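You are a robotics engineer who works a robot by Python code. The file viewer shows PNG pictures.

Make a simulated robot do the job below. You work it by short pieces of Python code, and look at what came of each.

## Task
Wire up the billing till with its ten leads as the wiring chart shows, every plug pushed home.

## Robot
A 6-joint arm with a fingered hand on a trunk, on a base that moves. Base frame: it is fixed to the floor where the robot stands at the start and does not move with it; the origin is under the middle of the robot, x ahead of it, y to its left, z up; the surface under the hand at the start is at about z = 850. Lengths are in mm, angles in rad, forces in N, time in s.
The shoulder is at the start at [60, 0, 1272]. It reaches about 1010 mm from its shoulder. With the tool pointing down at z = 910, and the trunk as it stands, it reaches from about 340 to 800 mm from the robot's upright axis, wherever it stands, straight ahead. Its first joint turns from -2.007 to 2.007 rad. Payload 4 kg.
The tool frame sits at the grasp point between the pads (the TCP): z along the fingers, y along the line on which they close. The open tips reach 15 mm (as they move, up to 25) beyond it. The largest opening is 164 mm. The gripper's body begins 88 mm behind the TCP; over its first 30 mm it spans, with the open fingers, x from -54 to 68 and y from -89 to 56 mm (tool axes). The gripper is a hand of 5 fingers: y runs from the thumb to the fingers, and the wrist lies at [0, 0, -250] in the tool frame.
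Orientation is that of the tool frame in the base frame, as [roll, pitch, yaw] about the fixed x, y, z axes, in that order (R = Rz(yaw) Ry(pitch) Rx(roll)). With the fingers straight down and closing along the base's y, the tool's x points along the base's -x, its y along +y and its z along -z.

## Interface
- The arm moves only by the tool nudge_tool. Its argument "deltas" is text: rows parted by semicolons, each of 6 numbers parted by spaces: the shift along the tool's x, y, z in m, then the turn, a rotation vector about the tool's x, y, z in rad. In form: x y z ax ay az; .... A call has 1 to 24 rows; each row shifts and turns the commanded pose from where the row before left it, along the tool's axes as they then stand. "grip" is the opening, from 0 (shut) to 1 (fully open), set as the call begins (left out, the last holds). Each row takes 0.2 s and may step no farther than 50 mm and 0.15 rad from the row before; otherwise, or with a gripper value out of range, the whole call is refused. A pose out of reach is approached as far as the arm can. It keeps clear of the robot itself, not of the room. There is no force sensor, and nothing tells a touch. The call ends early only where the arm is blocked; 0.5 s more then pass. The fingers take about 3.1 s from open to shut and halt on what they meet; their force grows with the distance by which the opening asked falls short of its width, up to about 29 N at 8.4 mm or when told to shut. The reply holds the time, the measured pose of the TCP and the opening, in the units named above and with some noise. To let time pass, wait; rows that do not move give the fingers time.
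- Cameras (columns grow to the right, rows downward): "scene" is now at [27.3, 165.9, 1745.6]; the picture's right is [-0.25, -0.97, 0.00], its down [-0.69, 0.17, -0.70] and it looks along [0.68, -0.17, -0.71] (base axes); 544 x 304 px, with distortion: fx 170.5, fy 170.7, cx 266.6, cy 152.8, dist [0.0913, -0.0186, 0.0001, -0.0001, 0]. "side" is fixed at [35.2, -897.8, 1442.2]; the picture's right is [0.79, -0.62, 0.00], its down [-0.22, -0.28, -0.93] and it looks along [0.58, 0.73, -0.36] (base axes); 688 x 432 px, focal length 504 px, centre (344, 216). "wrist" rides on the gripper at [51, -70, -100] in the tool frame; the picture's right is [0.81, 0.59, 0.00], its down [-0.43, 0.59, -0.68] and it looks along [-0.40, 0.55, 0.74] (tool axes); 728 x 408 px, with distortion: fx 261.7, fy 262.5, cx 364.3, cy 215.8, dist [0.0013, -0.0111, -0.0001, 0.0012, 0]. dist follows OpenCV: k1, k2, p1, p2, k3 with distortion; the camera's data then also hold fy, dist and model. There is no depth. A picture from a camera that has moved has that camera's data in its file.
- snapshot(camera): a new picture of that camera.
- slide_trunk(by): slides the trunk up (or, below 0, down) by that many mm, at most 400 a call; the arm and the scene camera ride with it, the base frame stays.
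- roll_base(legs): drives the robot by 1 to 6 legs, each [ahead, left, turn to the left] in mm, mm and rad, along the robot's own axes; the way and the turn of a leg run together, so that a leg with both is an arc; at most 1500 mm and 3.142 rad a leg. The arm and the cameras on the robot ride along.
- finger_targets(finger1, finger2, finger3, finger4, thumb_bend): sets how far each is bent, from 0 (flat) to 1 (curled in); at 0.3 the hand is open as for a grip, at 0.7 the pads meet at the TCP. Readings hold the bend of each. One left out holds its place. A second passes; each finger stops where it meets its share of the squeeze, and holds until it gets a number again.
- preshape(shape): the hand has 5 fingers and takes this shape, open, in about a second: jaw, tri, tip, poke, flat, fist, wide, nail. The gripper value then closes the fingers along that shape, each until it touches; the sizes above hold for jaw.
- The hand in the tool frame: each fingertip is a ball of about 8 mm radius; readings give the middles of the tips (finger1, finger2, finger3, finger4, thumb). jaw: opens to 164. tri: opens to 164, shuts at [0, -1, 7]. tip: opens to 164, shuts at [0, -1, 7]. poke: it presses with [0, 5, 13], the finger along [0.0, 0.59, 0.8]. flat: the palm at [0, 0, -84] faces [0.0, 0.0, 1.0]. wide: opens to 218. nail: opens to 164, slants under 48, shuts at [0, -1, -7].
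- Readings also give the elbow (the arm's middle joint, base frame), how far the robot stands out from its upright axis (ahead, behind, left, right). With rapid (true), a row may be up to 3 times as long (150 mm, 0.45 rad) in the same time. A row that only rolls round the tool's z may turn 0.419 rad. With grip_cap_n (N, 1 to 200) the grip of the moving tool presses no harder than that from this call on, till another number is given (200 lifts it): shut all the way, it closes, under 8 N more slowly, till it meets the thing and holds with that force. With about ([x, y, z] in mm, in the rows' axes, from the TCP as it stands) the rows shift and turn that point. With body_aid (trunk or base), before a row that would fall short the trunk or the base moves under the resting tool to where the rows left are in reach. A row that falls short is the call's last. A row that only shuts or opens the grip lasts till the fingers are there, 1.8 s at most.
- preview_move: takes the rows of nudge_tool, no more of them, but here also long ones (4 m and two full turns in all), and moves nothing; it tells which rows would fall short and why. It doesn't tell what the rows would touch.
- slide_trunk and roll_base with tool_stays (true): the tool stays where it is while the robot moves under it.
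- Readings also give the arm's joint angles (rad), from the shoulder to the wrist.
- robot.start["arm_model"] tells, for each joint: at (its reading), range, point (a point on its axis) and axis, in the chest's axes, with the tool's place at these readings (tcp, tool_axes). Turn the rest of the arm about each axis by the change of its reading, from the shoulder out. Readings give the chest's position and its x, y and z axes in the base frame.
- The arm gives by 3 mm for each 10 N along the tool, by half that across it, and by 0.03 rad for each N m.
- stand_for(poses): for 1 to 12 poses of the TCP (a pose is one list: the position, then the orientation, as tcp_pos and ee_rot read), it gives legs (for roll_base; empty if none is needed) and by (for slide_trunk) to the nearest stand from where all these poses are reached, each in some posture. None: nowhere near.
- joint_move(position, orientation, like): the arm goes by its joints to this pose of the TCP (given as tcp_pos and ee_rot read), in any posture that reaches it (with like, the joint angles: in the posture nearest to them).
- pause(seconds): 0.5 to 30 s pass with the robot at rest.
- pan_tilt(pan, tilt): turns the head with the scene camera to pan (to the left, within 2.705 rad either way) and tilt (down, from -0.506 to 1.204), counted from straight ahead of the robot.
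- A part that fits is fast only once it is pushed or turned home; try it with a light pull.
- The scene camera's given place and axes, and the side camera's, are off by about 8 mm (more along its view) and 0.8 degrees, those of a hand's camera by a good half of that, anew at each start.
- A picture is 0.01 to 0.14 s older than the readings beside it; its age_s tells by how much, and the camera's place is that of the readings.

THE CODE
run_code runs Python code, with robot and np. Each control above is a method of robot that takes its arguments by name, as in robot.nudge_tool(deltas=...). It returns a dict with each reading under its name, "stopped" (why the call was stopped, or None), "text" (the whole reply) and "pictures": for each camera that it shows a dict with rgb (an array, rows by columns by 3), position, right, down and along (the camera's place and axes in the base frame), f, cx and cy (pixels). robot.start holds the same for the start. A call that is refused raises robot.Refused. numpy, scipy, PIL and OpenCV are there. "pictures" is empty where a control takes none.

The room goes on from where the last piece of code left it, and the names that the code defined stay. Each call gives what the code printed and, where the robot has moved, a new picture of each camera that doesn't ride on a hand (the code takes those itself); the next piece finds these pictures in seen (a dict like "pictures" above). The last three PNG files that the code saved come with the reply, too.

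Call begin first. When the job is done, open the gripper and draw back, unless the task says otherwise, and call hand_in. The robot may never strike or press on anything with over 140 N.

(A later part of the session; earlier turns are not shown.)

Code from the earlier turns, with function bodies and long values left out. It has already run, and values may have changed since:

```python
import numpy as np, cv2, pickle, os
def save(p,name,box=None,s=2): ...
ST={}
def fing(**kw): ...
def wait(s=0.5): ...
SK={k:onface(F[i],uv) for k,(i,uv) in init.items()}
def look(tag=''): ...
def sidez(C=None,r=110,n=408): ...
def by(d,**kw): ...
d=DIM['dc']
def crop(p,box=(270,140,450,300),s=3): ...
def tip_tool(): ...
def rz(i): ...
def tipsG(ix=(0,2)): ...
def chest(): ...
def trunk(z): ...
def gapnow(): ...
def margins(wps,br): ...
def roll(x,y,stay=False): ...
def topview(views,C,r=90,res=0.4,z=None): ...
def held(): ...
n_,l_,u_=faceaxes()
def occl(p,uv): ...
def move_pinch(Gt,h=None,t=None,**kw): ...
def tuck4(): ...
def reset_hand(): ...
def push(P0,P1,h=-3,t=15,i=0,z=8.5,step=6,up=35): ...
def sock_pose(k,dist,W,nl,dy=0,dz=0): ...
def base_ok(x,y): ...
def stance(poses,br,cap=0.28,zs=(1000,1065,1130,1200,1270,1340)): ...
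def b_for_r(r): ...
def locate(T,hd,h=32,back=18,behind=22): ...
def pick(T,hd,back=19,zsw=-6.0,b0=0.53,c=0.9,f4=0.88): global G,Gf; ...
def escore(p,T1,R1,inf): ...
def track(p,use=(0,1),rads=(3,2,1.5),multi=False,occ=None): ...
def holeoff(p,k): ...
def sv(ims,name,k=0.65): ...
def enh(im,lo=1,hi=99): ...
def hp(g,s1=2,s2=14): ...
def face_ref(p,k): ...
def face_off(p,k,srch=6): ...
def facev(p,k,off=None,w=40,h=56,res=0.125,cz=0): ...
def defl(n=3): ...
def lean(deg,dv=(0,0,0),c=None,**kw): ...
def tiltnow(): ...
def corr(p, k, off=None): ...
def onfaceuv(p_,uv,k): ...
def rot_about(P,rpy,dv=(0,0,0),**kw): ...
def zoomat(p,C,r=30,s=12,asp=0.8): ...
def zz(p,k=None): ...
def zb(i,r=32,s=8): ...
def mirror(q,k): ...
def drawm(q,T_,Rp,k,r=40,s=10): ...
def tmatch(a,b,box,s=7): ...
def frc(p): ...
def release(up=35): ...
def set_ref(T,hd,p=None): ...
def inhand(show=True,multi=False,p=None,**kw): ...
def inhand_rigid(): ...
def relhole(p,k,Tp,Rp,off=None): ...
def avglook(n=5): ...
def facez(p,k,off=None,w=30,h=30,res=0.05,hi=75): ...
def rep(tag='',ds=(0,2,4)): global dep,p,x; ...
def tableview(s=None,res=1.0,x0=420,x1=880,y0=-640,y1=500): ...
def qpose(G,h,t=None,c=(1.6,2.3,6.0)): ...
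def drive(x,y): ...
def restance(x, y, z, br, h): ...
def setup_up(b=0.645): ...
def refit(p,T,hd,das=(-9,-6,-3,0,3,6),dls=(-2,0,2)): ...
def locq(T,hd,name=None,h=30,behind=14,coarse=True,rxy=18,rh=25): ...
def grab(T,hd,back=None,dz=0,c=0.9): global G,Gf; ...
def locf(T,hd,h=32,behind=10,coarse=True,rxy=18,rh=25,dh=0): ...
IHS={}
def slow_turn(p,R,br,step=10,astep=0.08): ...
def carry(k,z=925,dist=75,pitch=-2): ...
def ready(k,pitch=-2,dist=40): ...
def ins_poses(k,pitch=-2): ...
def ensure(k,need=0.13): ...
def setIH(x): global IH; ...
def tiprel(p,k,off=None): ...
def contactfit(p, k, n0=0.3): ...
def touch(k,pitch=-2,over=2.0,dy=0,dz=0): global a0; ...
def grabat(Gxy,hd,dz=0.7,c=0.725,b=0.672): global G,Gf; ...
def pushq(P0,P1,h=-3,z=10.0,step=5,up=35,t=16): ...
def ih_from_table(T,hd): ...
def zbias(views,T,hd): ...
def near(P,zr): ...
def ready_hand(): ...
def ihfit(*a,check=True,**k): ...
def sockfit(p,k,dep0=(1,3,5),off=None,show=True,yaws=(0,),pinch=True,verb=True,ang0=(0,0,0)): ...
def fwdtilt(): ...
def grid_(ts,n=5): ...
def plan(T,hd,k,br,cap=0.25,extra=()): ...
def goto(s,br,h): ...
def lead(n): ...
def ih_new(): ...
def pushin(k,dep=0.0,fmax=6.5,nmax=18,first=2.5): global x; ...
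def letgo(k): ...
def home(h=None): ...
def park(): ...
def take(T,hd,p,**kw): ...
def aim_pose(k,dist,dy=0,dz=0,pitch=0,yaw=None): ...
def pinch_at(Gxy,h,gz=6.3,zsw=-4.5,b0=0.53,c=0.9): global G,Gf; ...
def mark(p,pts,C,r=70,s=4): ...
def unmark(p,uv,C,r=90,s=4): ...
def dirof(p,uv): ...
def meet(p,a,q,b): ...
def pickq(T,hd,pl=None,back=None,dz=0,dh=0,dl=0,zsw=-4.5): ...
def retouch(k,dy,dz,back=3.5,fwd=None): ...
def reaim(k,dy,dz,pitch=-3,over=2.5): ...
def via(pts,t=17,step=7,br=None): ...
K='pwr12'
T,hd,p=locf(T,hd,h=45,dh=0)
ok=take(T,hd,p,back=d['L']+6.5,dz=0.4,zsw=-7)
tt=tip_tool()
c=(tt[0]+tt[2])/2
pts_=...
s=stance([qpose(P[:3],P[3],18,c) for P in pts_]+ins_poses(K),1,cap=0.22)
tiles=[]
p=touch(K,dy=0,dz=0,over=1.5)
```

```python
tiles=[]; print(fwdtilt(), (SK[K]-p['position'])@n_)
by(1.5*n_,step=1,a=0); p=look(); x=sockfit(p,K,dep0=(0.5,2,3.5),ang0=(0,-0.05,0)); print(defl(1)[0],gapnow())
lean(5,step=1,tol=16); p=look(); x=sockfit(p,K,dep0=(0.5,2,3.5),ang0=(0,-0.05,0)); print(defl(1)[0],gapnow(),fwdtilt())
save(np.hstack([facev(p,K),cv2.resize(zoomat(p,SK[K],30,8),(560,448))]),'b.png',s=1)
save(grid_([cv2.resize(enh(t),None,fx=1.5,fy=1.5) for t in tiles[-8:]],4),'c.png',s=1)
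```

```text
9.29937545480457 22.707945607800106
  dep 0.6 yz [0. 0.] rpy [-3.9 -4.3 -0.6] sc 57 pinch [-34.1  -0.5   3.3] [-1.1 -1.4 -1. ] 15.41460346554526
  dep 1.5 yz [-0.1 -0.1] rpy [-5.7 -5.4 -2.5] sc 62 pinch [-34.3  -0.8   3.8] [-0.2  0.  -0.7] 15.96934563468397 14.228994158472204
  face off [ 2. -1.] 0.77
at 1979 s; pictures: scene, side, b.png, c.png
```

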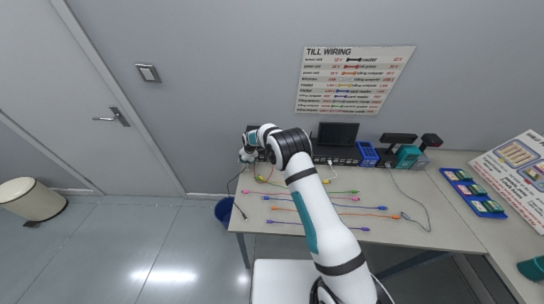

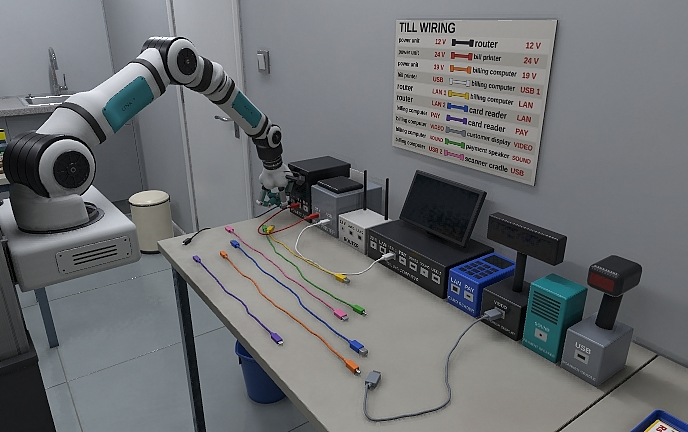

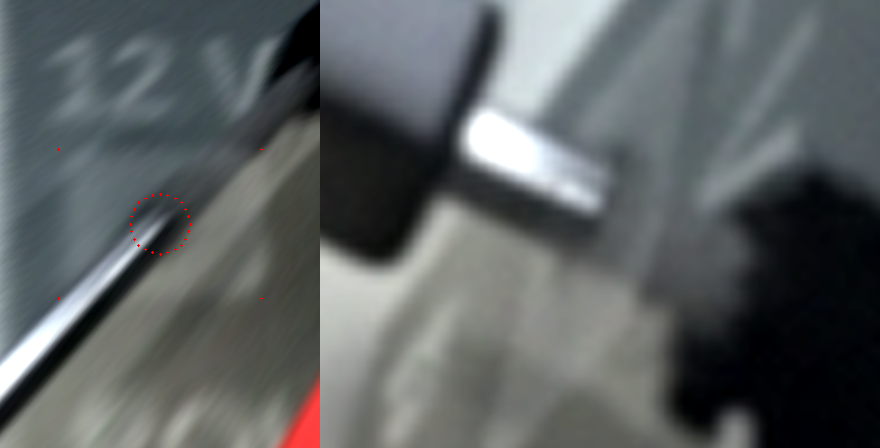

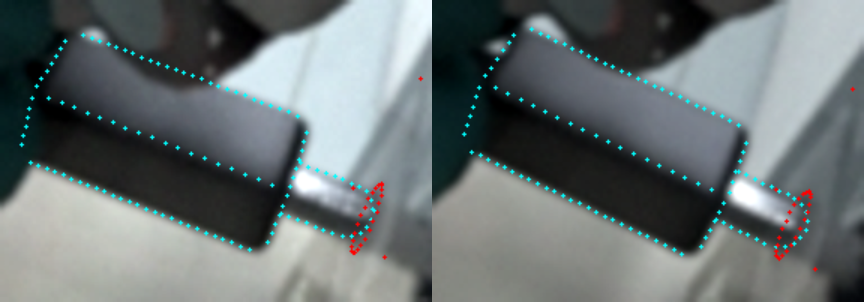

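```python
tiles=[]
lean(4,step=1,tol=16,dv=(0,0,1.0)) if 0 else lean(4,step=1,tol=16)
ok=pushin(K,dep=1.5,first=1.8); print(ok,fwdtilt()); save(grid_([cv2.resize(enh(t),None,fx=1.2,fy=1.2) for t in tiles[-8:]],4),'c.png',s=1)
if ok: p=letgo(K)
```

```text
d1.9 f0.2 r-4 p-4 y-1 s60 g16 | d2.0 f1.6 r-5 p-2 y1 s56 g17 | d2.8 f2.1 r-6 p-3 y0 s56 g18 | d3.4 f2.2 r-4 p-2 y0 s62 g17 | d3.5 f3.8 r-4 p0 y1 s61 g16 | d4.1 f4.1 r-4 p-1 y-1 s62 g16 | d4.5 f4.6 r-5 p-2 y1 s56 g18 | d4.6 f5.6 r-6 p-1 y1 s56 g18 | d7.7 f4.3 r-6 p-2 y1 s55 g16 | d7.6 f5.6 r-6 p0 y1 s51 g18 | d7.7 f5.9 r-6 p0 y1 s51 g17
True 23.09338582820343
  dep 8.3 yz [0. 0.] rpy [-4.5  0.8 -1.2] sc 66 pinch 
gap to face ('black', 0.7)
at 1997 s; pictures: scene, side, c.png, z.png
```

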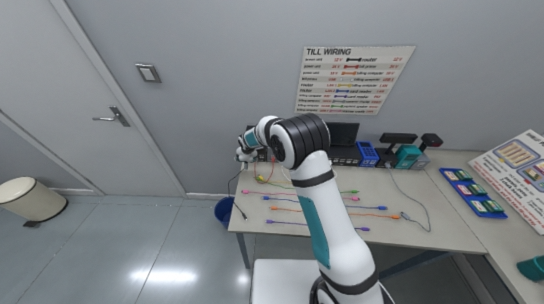

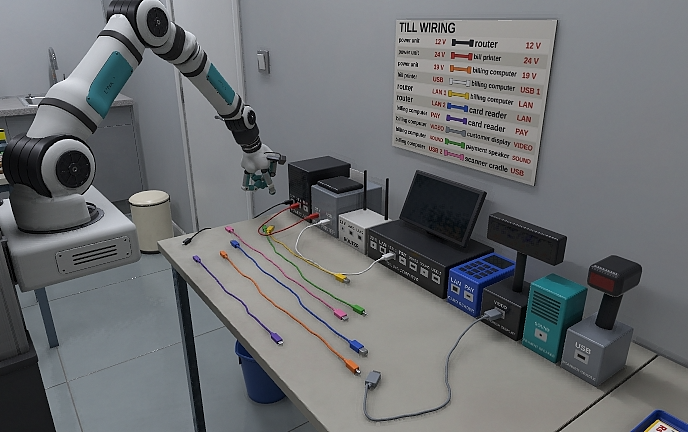

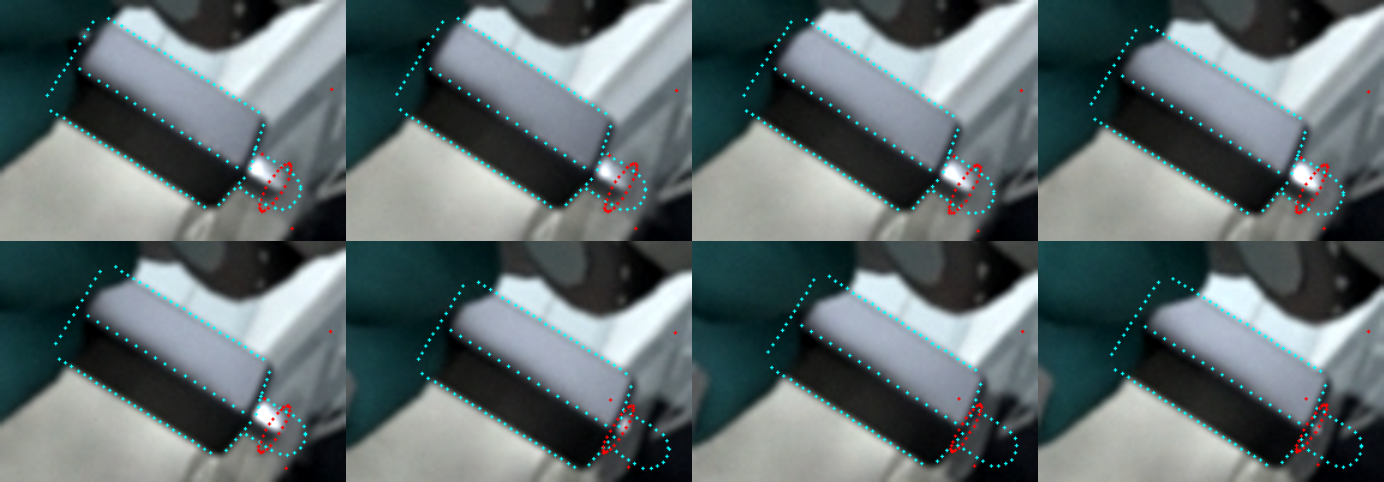

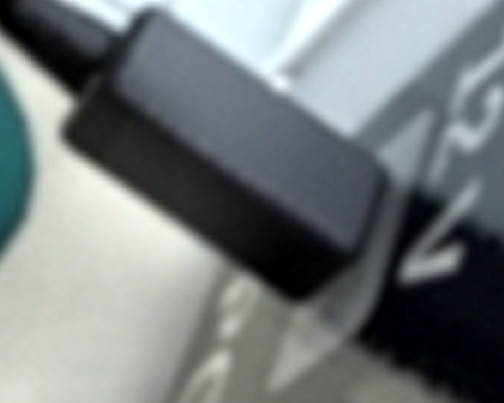

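```python
tiles=[]; park(); lead('grey'); K='cmpVID'; T=np.array([540,-355,856.]); hd=25
s1=plan(T,hd-8,K,1); s2=plan(T,hd,K,2)
goto(s1,1,-60)
T,hd,p=locf(T,hd,h=45,dh=-12); print(ST['joint angles'])
save(np.hstack(tiles+[cv2.resize(p['rgb'],None,fx=tiles[0].shape[0]/408,fy=tiles[0].shape[0]/408)]),'c.png',s=1)
```

```text
f4 (-14.3, 0.2, -20.3) [0.75, 0.76, 0.75, 0.86, 1.0]
stance (-0.22, 96.3, -125, 1340)
stance (0.2, 160, 250, 1270)
chest [ 103.4  125.  1340.2] []
base [97.4, -115.0, -0.005]
[635.8, -117.8, 1061.0] [-0.112, 0.501, 0.0, 2.098, -0.482, 0.489, -0.941]
Traceback (most recent call last):
  File "code237", line 4, in <module>
    T,hd,p=locf(T,hd,h=45,dh=-12); print(ST['joint angles'])
           ~~~~^^^^^^^^^^^^^^^^^^
  File "code147", line 15, in locf
    turn_to(np.r_[P[:2],max(P[2]+50,950)],R,curbr())
    ~~~~~~~^^^^^^^^^^^^^^^^^^^^^^^^^^^^^^^^^^^^^^^^^
  File "code48", line 7, in turn_to
    q0=np.array(ST['joint angles'])[JI]; q1=aik(p,R,chest(),br); assert q1 is not None and margin(q1)>-0.02,(q1,margin(q1))
                                                                        ^^^^^^^^^^^^^^^^^^^^^^^^^^^^^^^^^^^
AssertionError: (array([ 0.775,  0.73 ,  2.195,  1.308,  0.244, -4.798]), np.float64(-1.7975322646233733))
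at 2016 s; pictures: scene, side
```

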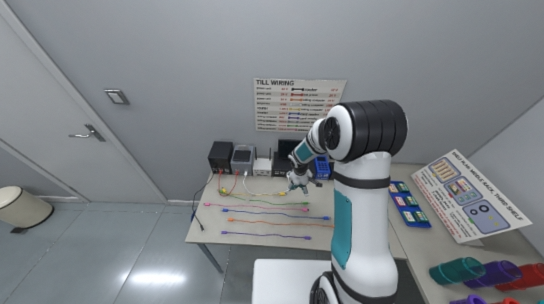

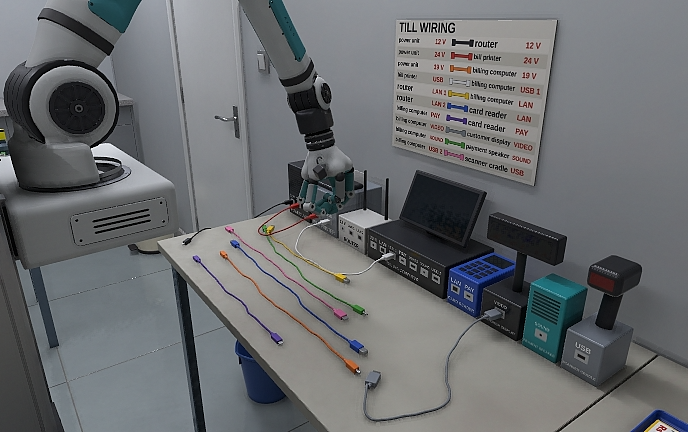

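```python
s2=plan(T,hd,K,2); goto(s2,2,70)
T,hd,p=locf(T,hd,h=45,dh=0); print(ST['joint angles'])
save(np.hstack(tiles+[cv2.resize(p['rgb'],None,fx=tiles[0].shape[0]/408,fy=tiles[0].shape[0]/408)]),'c.png',s=2)
```

```text
stance (0.2, 160, 250, 1270)
chest [ 103.3 -114.1 1272.5] []
base [162.7, 253.0, -0.007]
[699.3, 247.5, 1061.7] [0.124, 0.375, 0.0, 2.059, 0.38, 0.684, 2.136]
sil 0.71 [ 530.2 -353.6  856.4] 32
fit [ 530.8 -357.2  856.4] 29.8 136 0.27
[1.239, 1.21, 0.0, 1.026, 0.339, 0.963, 1.894]
at 2038 s; pictures: scene, side, c.png
```

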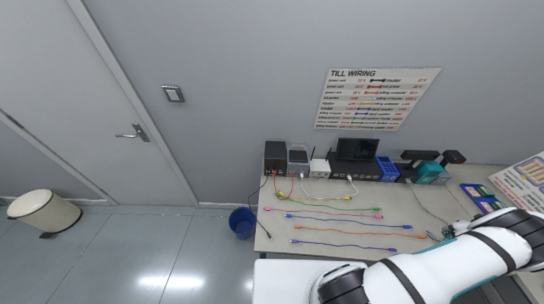

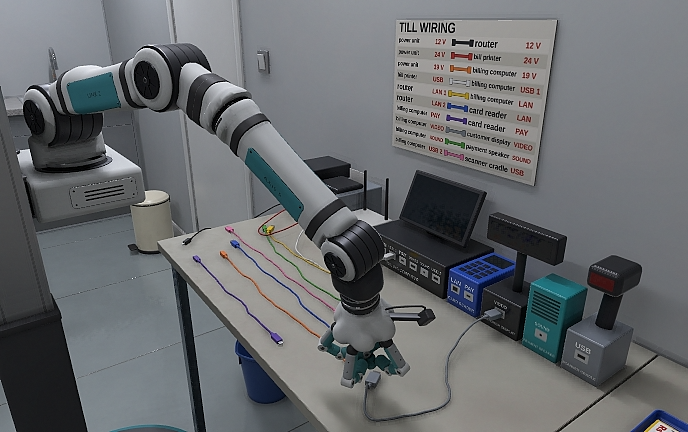

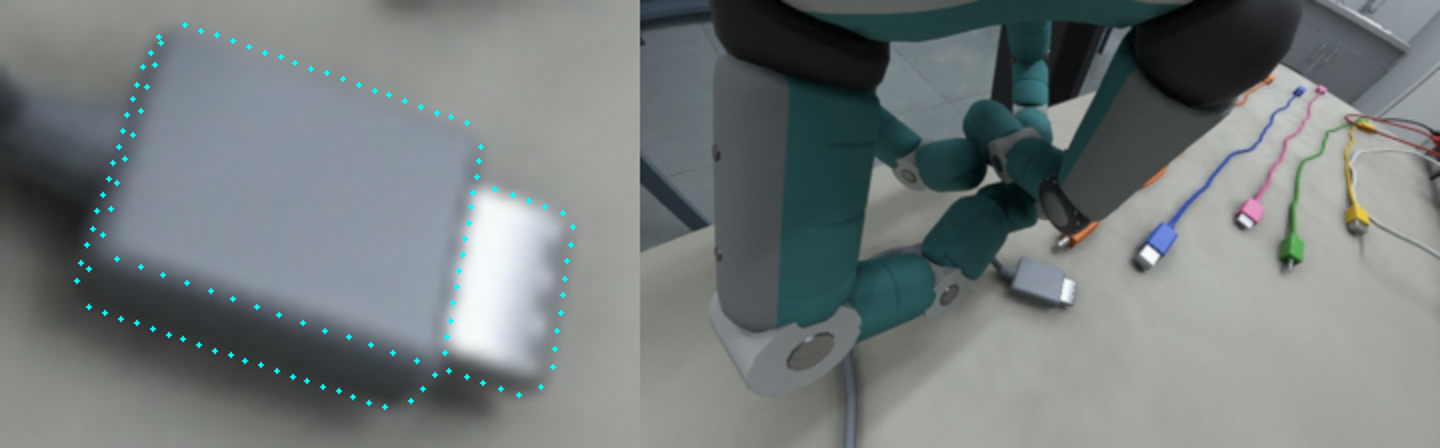

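```python
tiles=[]
ok=take(T,hd,p,back=d['L']+7,dz=0.4,zsw=-7); print(ok)
if ok:
    via([(520,-365,910,28),(620,-340,960,25),(700,-240,955,15),(740,-165,935,5)],step=8,br=2); ihfit(); print(margins(ins_poses(K),2))
save(grid_(tiles),'c.png',s=1)
```

```text
ez 0.1 start [[-6.6, -26.9, 2.0], [-7.1, 24.7, 1.5]] shut [[1.3, -8.7, 2.7], [0.0, 8.1, 2.5]] r,z (8.1, -6.9) (8.1, -7.0) gap 16.8 ez -0.1
BAD GRASP
False
Traceback (most recent call last):
  File "code239", line 5, in <module>
    save(grid_(tiles),'c.png',s=1)
         ~~~~~^^^^^^^
  File "code163", line 39, in grid_
    ts=list(ts); H=min(t.shape[0] for t in ts); W=min(t.shape[1] for t in ts); ts=[t[:H,:W] for t in ts]
                   ~~~^^^^^^^^^^^^^^^^^^^^^^^^
ValueError: min() iterable argument is empty
at 2045 s; pictures: scene, side
```

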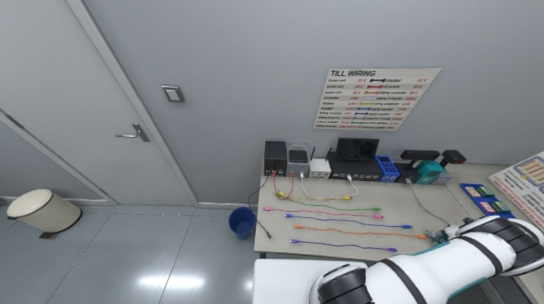

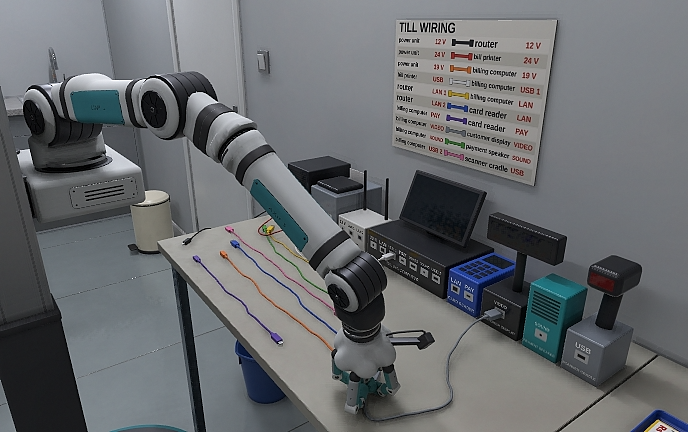

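```python
tiles=[]
by([0,0,10],step=3,a=0); ih_new(); p=look(); tiles.append(cv2.resize(crop(p),(252,224)))
save(np.hstack(tiles),'c.png',s=2)
```

```text
ih [36.9  0.2 -2.1] [-6.7 -1.8  1. ] n 148 0.3 sc 68 tip [-26.1 -34.9   6.3] gap 16.8
at 2046 s; pictures: scene, side, c.png
```

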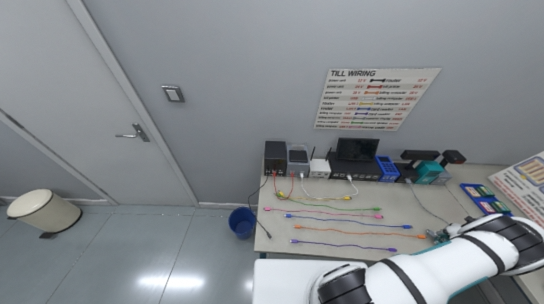

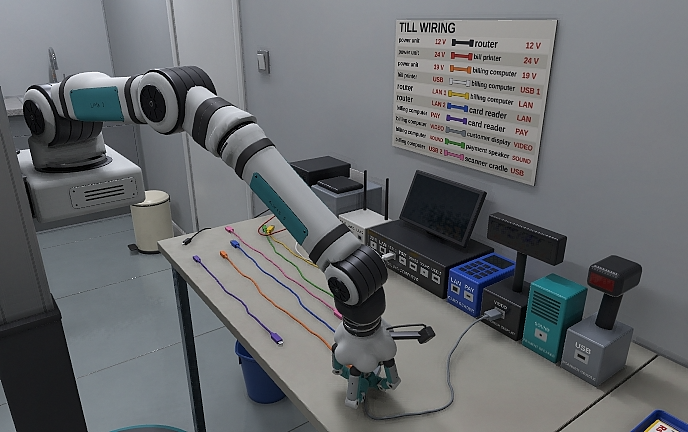

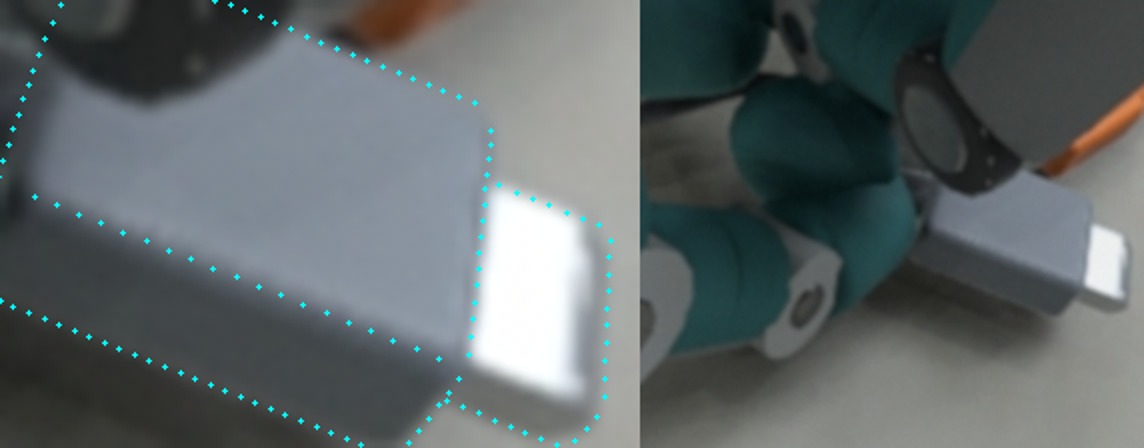

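```python
tiles=[]
via([(525,-365,910,28),(620,-340,960,25)],step=8,br=2); ihfit()
via([(700,-240,955,15),(735,-165,935,8)],step=8,br=2); ihfit(); print(margins(ins_poses(K),2))
save(grid_(tiles),'c.png',s=2)
```

```text
via ok, gap 16.8
ih [37.6  1.7 -3. ] [-8.9 -0.8  0. ] n 147 0.21 sc 101 tip [-26.6 -34.8   8.5] gap 16.8
via ok, gap 16.8
ih [37.7  1.3 -2.4] [-9.7  0.9 -0. ] n 151 0.23 sc 85 tip [-26.1 -34.9   9.1] gap 16.8
[0.44, 0.4, 0.25, 0.4]
at 2057 s; pictures: scene, side, c.png
```

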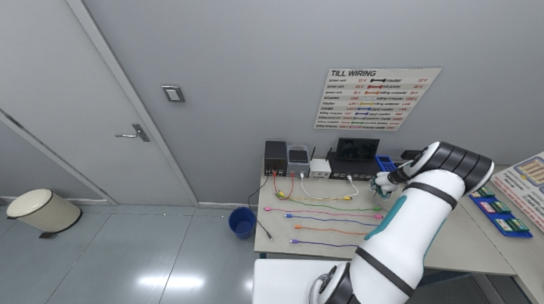

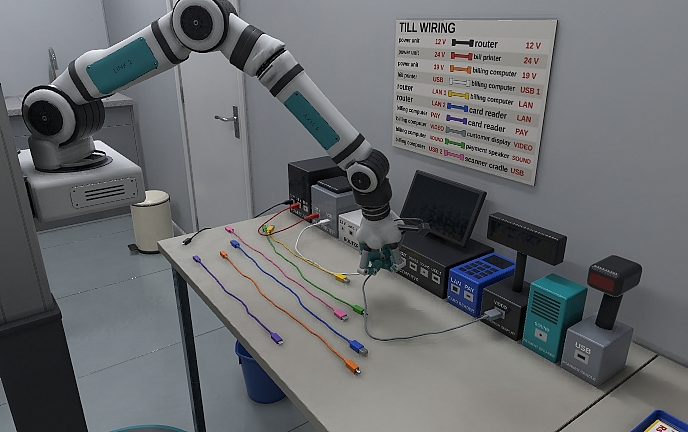

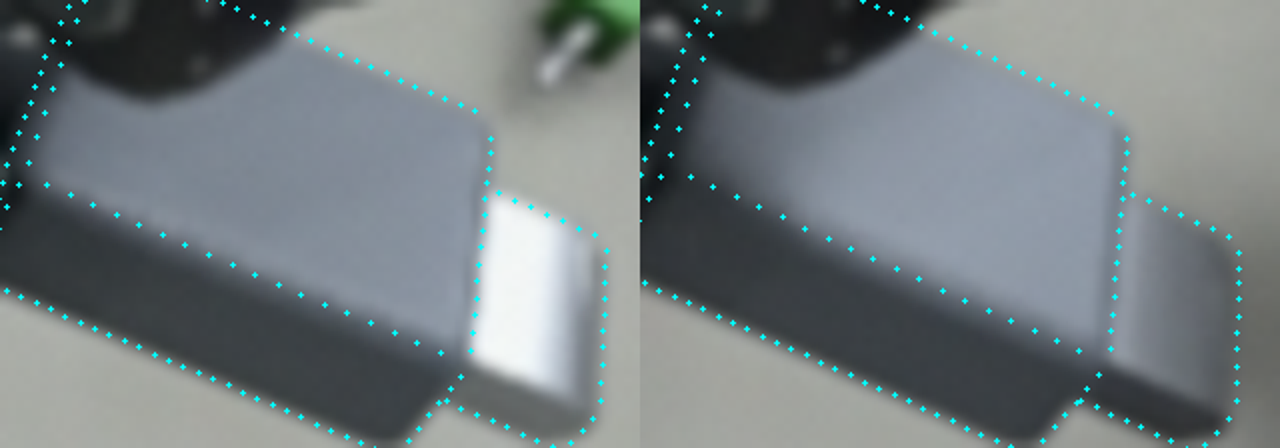

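```python
tiles=[]
carry(K,z=925,dist=60); p=ready(K); p=touch(K); x=sockfit(p,K,dep0=(0.5,2,3.5)); print()
save(grid_([cv2.resize(enh(t),(320,224)) for t in tiles]),'c.png',s=1)
```

```text
carried, gap 16.8 q [0.794, 0.984, 0.0, 1.463, 0.595, 0.649, 2.566]
ih [37.4  1.5 -2.6] [-11.5   0.5  -0.7] n 151 0.27 sc 84 tip [-25.6 -35.    8.9] gap 16.8
margins [0.41, 0.26, 0.38] fwd tilt 18.4
ih [37.3  1.1 -2.2] [-12.2   1.8   0.2] n 146 0.24 sc 76 tip [-25.7 -34.5   9.5] gap 16.8
hole [-0.    2.1  -1.28] 0.99
ih [37.5  1.2 -2.3] [-10.5   2.    0.4] n 148 0.26 sc 75 tip [-26.1 -34.4   9.8] gap 16.8
ih [37.   1.2 -2.4] [-11.4  -0.   -0.9] n 128 0.17 sc 79 tip [-25.1 -35.    8.2] gap 16.8
 at13 [-11.9   1.5  -0.5] (array([ 0.  ,  2.75, -1.  ]), 0.85)
ih [37.2  1.2 -2.3] [-11.3   0.5  -0.9] n 145 0.25 sc 81 tip [-25.3 -35.1   8.5] gap 16.8
 at5 [-6.1 -0.2  0.1] (array([ 0.  ,  2.25, -1.25]), 0.84)
  face off [ 2.25 -1.25] 0.84
ih [35.8  1.1 -2.4] [-11.7  -2.5  -2.5] n 136 0.21 sc 72 tip [-23.8 -35.3   6. ] gap 15.8
 touch [ 0.3 -1.7  0.9] on face [ 0.3 -1.6  0.8] defl [-0.7 -0.3 -1. ] fingers [-0.2 -0.6 -0.3  0.1]
  face off [ 1.25 -0.75] 0.82
  dep 0.7 yz [-0.3 -0.2] rpy [ 0.2 -4.7 -2.1] sc 64 pinch [-35.8  -1.9   2.9]
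at 2065 s; pictures: scene, side, b.png, c.png
```

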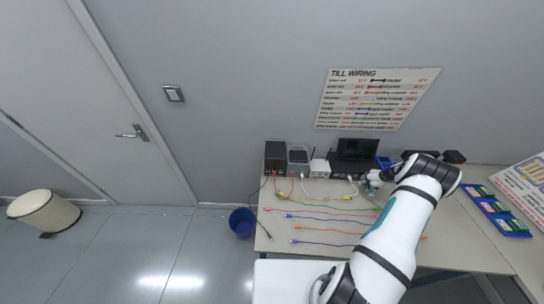

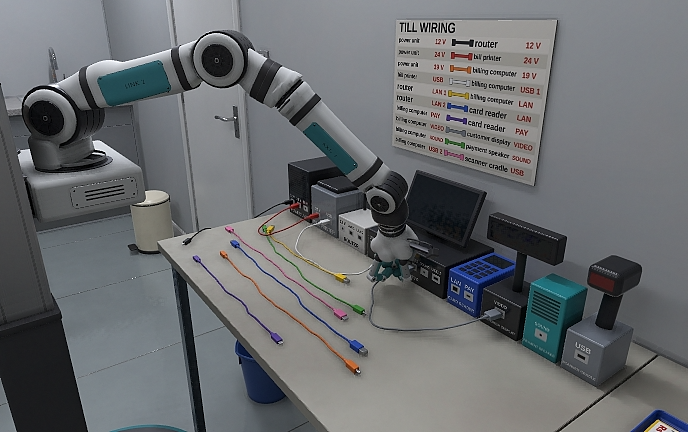

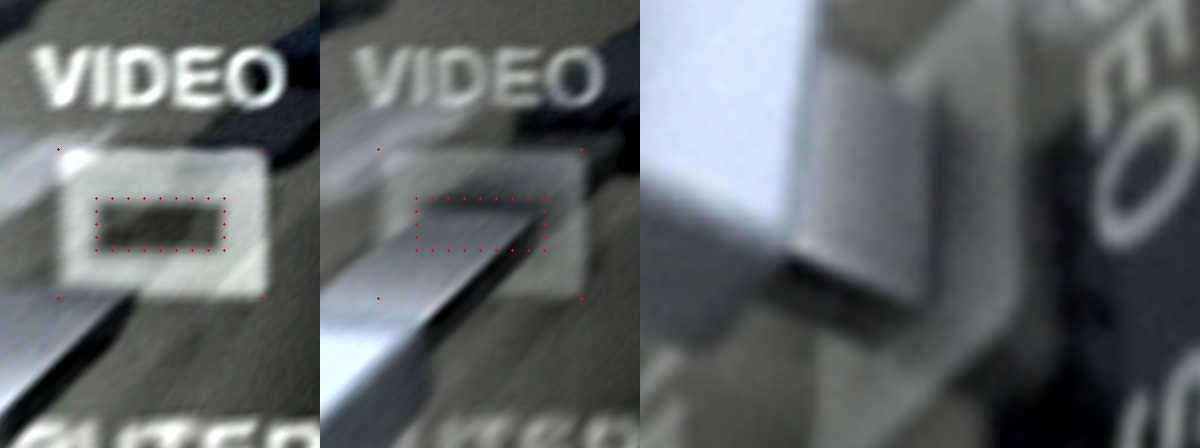

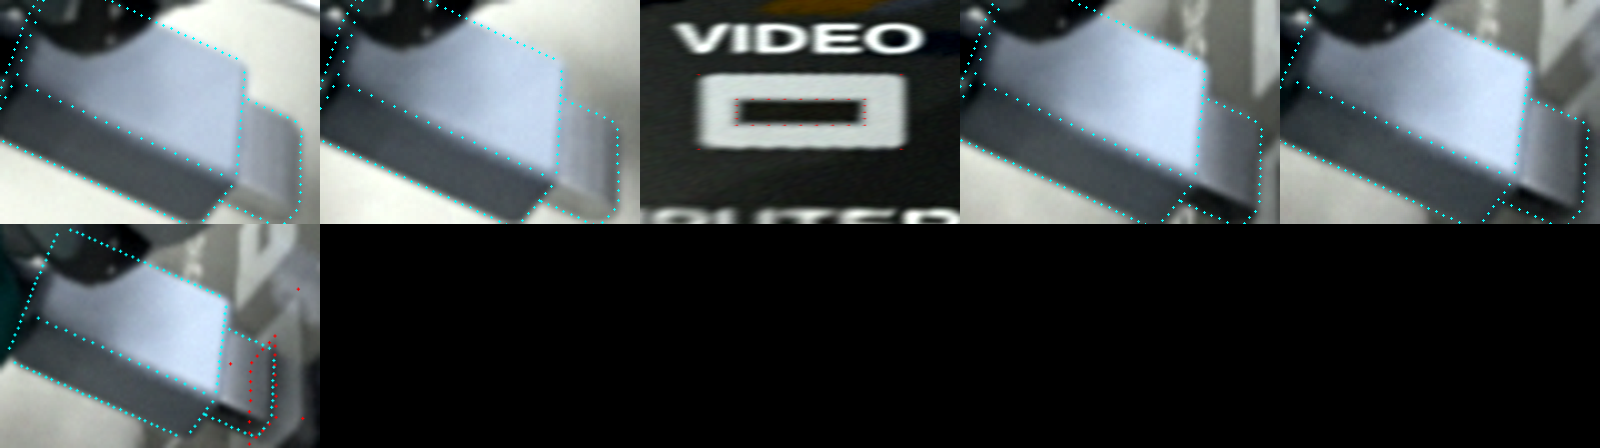

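```python
tiles=[]
ok=pushin(K,dep=0.7,first=2.0); print(ok,fwdtilt()); save(grid_([cv2.resize(enh(t),None,fx=1.2,fy=1.2) for t in tiles[-8:]],4),'c.png',s=1)
if ok: p=letgo(K)
```

```text
d1.4 f1.5 r0 p-4 y-3 s66 g16 | d1.6 f2.6 r0 p-3 y0 s63 g16 | d2.1 f3.8 r-1 p-1 y-1 s60 g17 | d3.4 f4.0 r-1 p1 y1 s61 g16 | d4.0 f4.1 r0 p1 y0 s61 g16 | d4.2 f5.6 r0 p-1 y1 s61 g17 | d4.6 f5.4 r0 p-1 y1 s60 g15 | d8.2 f5.0 r0 p1 y2 s64 g17 | d8.5 f5.8 r0 p1 y1 s62 g17 | d8.8 f5.1 r0 p0 y0 s64 g15 | d8.9 f5.1 r0 p0 y0 s63 g15 | d8.8 f6.1 r0 p1 y0 s60 g15
True 23.91344087521469
  dep 8.7 yz [ 0. -0.] rpy [ 0.  -0.5 -0.2] sc 99 pinch 
gap to face ('grey', 0.3)
at 2080 s; pictures: scene, side, c.png, z.png
```

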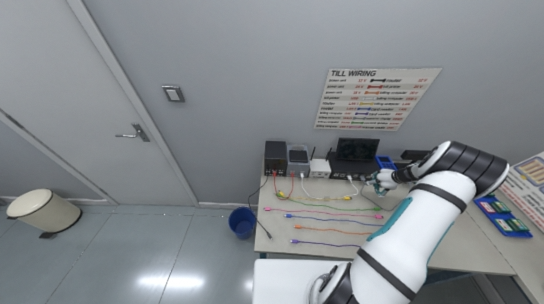

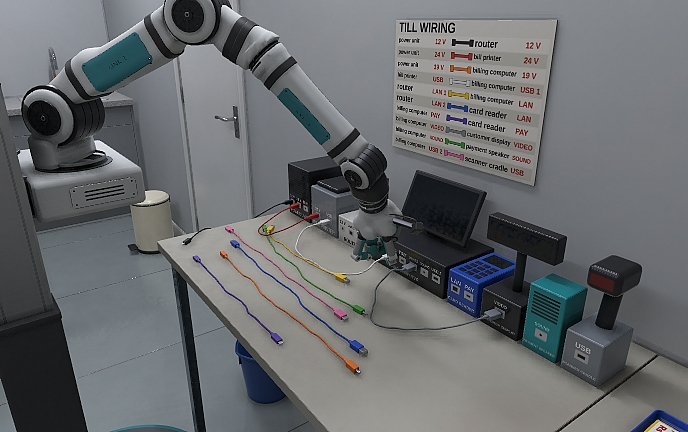

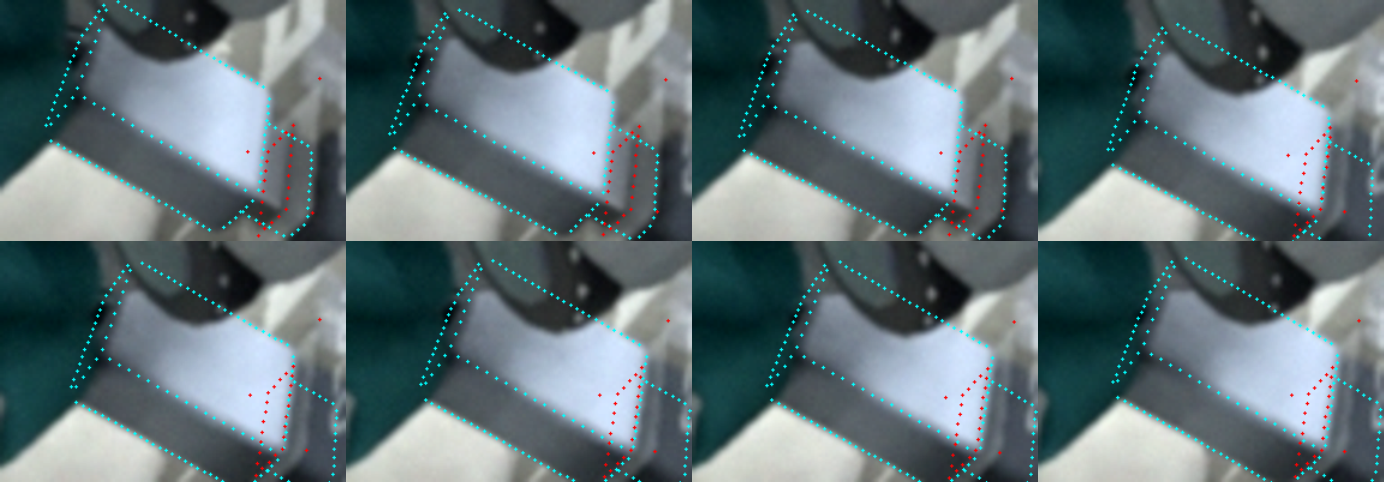

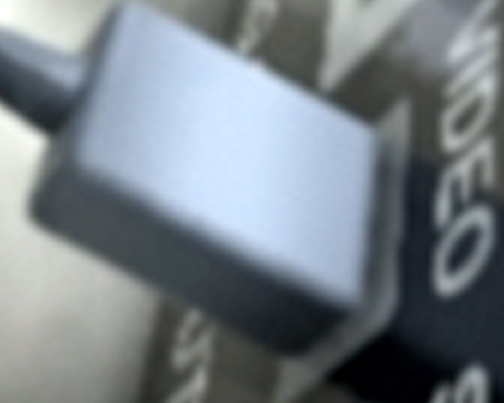

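```python
tiles=[]; park(); lead('green'); K='spkSND'; T=np.array([652,-178,856.]); hd=-92
s1=plan(T,hd,K,1); print(d)
save(tableview(res=0.75),'a.png',s=1)
```

```text
f4 (-14.8, 0.8, -18.8) [0.75, 0.76, 0.75, 0.86, 1.0]
stance (0.08, -60, -250, 1065)
{'L': 27.2, 'W': 12, 'H': 10, 'nl': 13, 'nw': 3.5, 'nh': 3.5, 'round': True}
at 2094 s; pictures: scene, side, a.png
```

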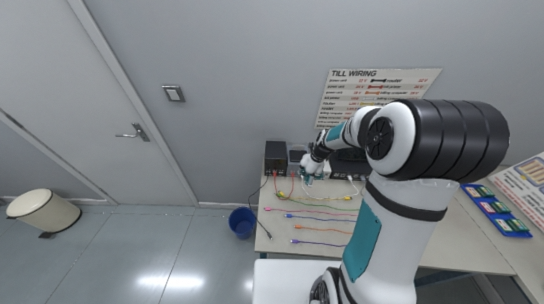

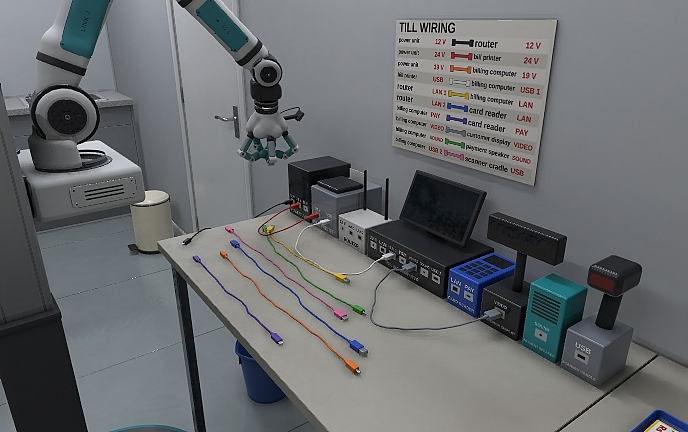

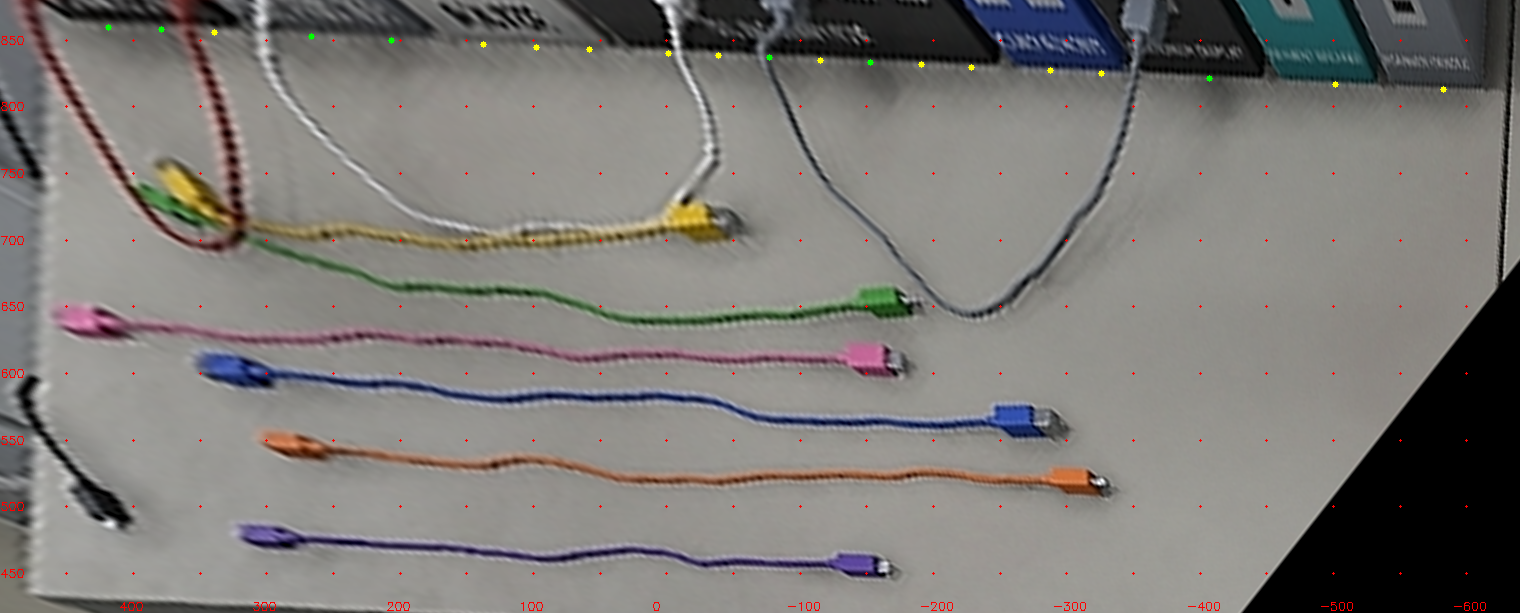

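```python
goto(s1,1,-60)
T,hd,p=locf(T,hd,h=45,dh=0); print(ST['joint angles'])
save(np.hstack(tiles+[cv2.resize(p['rgb'],None,fx=tiles[0].shape[0]/408,fy=tiles[0].shape[0]/408)]),'c.png',s=2)
```

```text
chest [ 162.7  250.7 1065.1] []
base [-61.9, -248.5, -0.006]
[461.6, -246.7, 1059.7] [-0.127, 0.028, 0.0, 1.925, -0.251, 1.101, -1.239]
sil 0.87 [ 647.6 -184.   856.4] -85
fit [ 648.1 -186.3  856.4] -85.2 121 0.24
[-0.265, 0.869, 0.0, 1.105, -0.283, 1.258, -0.546]
at 2114 s; pictures: scene, side, c.png
```

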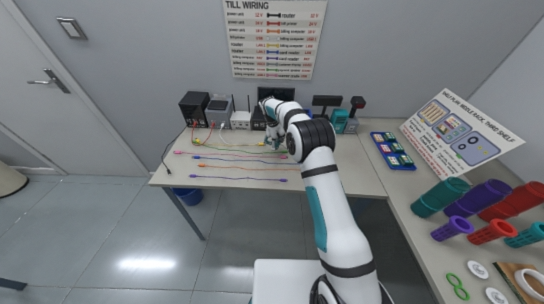

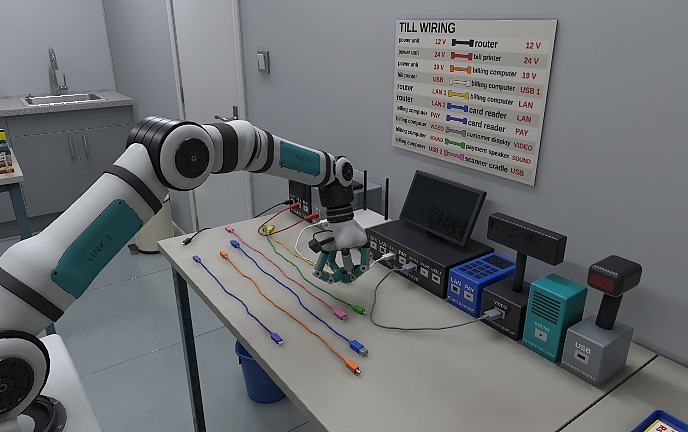

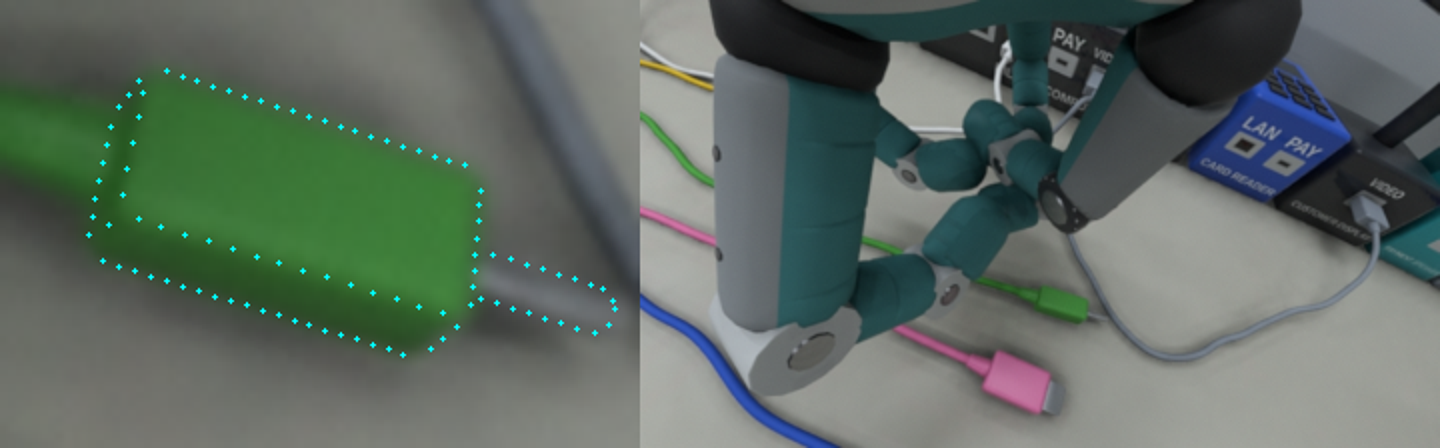

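```python
def take(T,hd,p,lift=(0,0,10),**kw):
    pickq(T,hd,p,**kw); g=gapnow(); t=np.array(tipsG()); r=[rz(0)[0],rz(2)[0]]
    good=14.3<g<19.8 and abs(r[0]-r[1])<5 and abs(t[0,2]-t[1,2])<2.2 and t[:,2].mean()<3.1
    if not good: print('BAD GRASP'); tiles.append(cv2.resize(crop(look()),(320,224))); return False
    by(list(lift),step=3,a=0); ih_new(); return IHS['last']>35
tiles=[]
ok=take(T,hd,p,back=d['L']+6.5,dz=0.2,zsw=-7,lift=(0,8,8)); print(ok)
save(grid_(tiles),'c.png',s=2)
```

```text
ez -0.5 start [[-7.2, -21.2, 7.7], [-7.0, 28.1, 1.3]] shut [[-2.9, -26.4, 3.1], [-2.4, 20.9, 2.7]] r,z (27.4, -3.6) (20.5, -3.0) gap 47.3 ez 5.0
BAD GRASP
False
at 2121 s; pictures: scene, side, c.png
```

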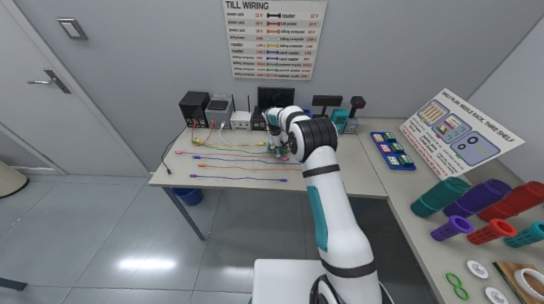

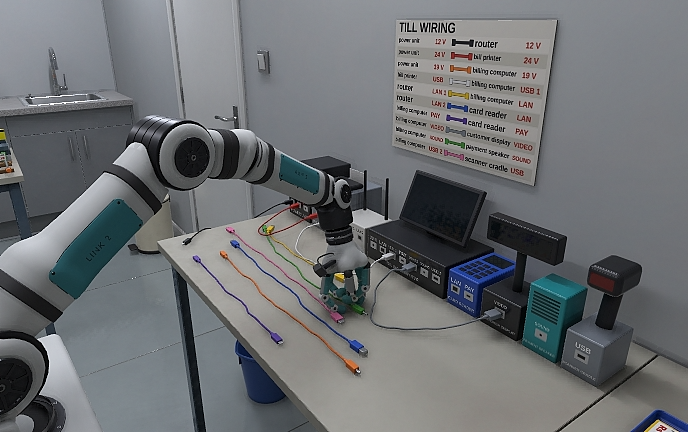

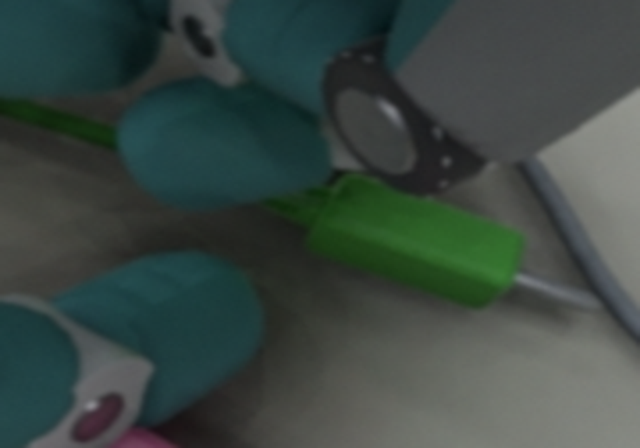

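```python
def pusher():
    fing(finger1=0.53,finger3=0.53,finger4=0.88); wait(1.2); fing(finger1=0.66,finger3=0.66); wait(0.8); fing(finger1=0.71,finger3=0.71); print('pusher',rz(0),rz(2),rz(3))
by([0,0,14],step=3,a=0); by([0,0,40],step=10,a=0.5); ready_hand(); p=look(); tv=topview([p],np.array([630,-160,855.]),r=70,res=0.35)
pusher()
pushq((627,-148),[(600,-148)],h=-20,z=9.5,t=10); ready_hand()
tiles=[]; T,hd,p=locf(T,hd,h=45,dh=0)
save(np.hstack([tv,topview([p],np.array([630,-160,855.]),r=70,res=0.35)]),'a.png',s=1)
```

```text
f4 (-15.0, -1.0, -18.9) [0.76, 0.76, 0.75, 0.86, 1.0]
pusher (7.6, -0.6, 6.5) (7.9, 1.0, 6.5) (-15.1, -1.0, -21.1)
f4 (-14.9, -0.6, -19.5) [0.75, 0.76, 0.75, 0.86, 1.0]
sil 0.89 [ 647.9 -186.3  856.4] -86.18004761061283
fit [ 648.5 -186.7  856.4] -84.2 118 0.21
at 2161 s; pictures: scene, side, a.png
```

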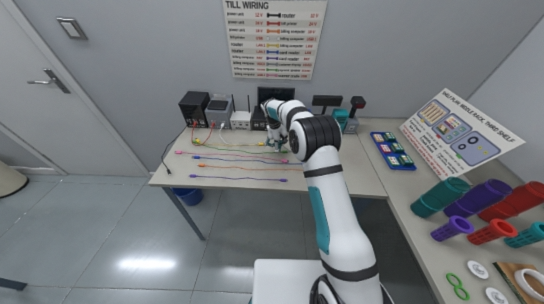

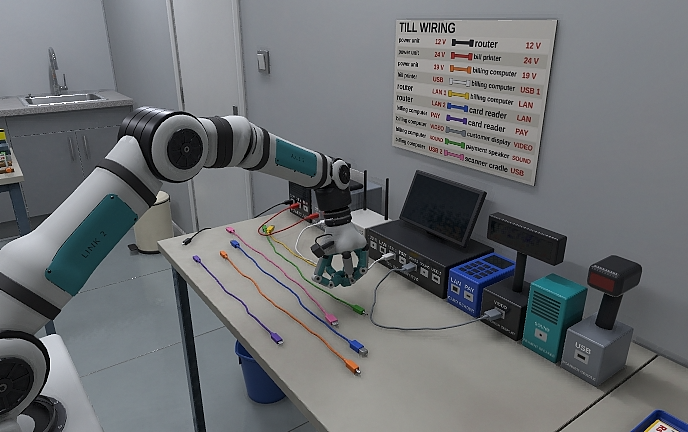

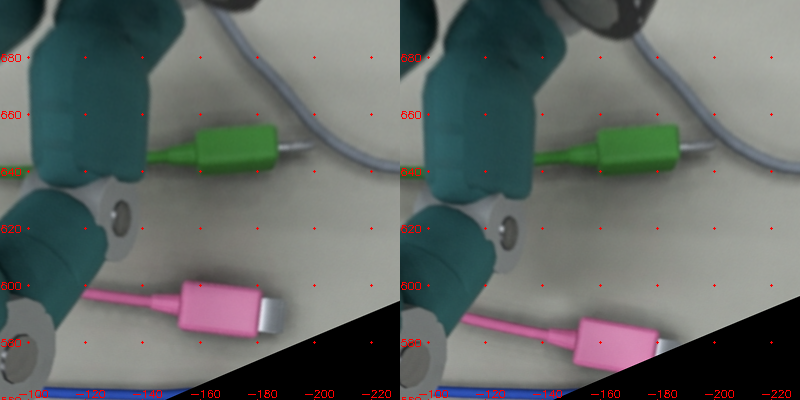

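```python
tiles=[]
ok=take(T,hd,p,back=d['L']+6.5,dz=0.6,zsw=-7.5,lift=(0,8,8)); print(ok)
save(grid_(tiles),'c.png',s=2)
```

```text
ez -0.4 start [[-7.4, -25.7, 2.2], [-6.8, 25.2, 0.4]] shut [[0.5, -10.4, 1.2], [0.4, 5.7, 3.5]] r,z (10.0, -4.5) (6.4, -6.7) gap 16.3 ez 1.3
BAD GRASP
False
at 2167 s; pictures: scene, side, c.png
```

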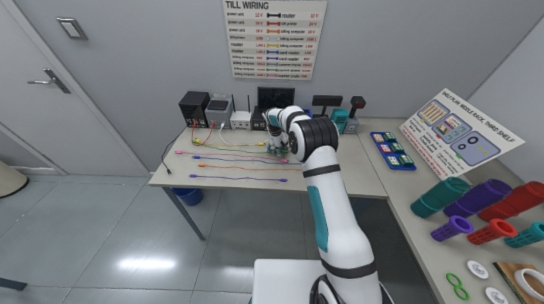

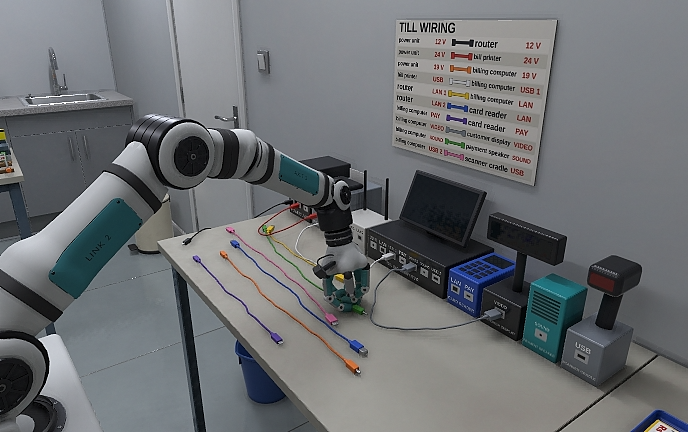

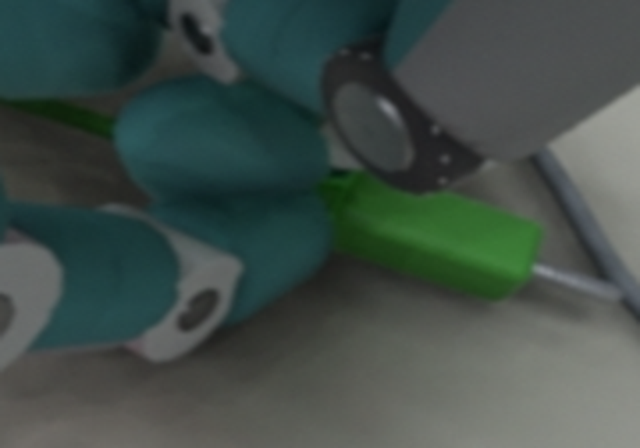

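```python
tiles=[]
by([0,8,8],step=3,a=0); ih_new(); print(rz(0),rz(2)); p=look(); tiles.append(cv2.resize(crop(p),(252,224)))
save(np.hstack(tiles),'c.png',s=2)
```

```text
ih [35.5  0.6 -3.1] [6.4 2.1 0.7] n 125 0.21 sc 54 tip [-25.6 -35.6  12.3] gap 16.2
(9.7, -1.9, -4.4) (6.4, 0.6, -6.7)
at 2168 s; pictures: scene, side, c.png
```

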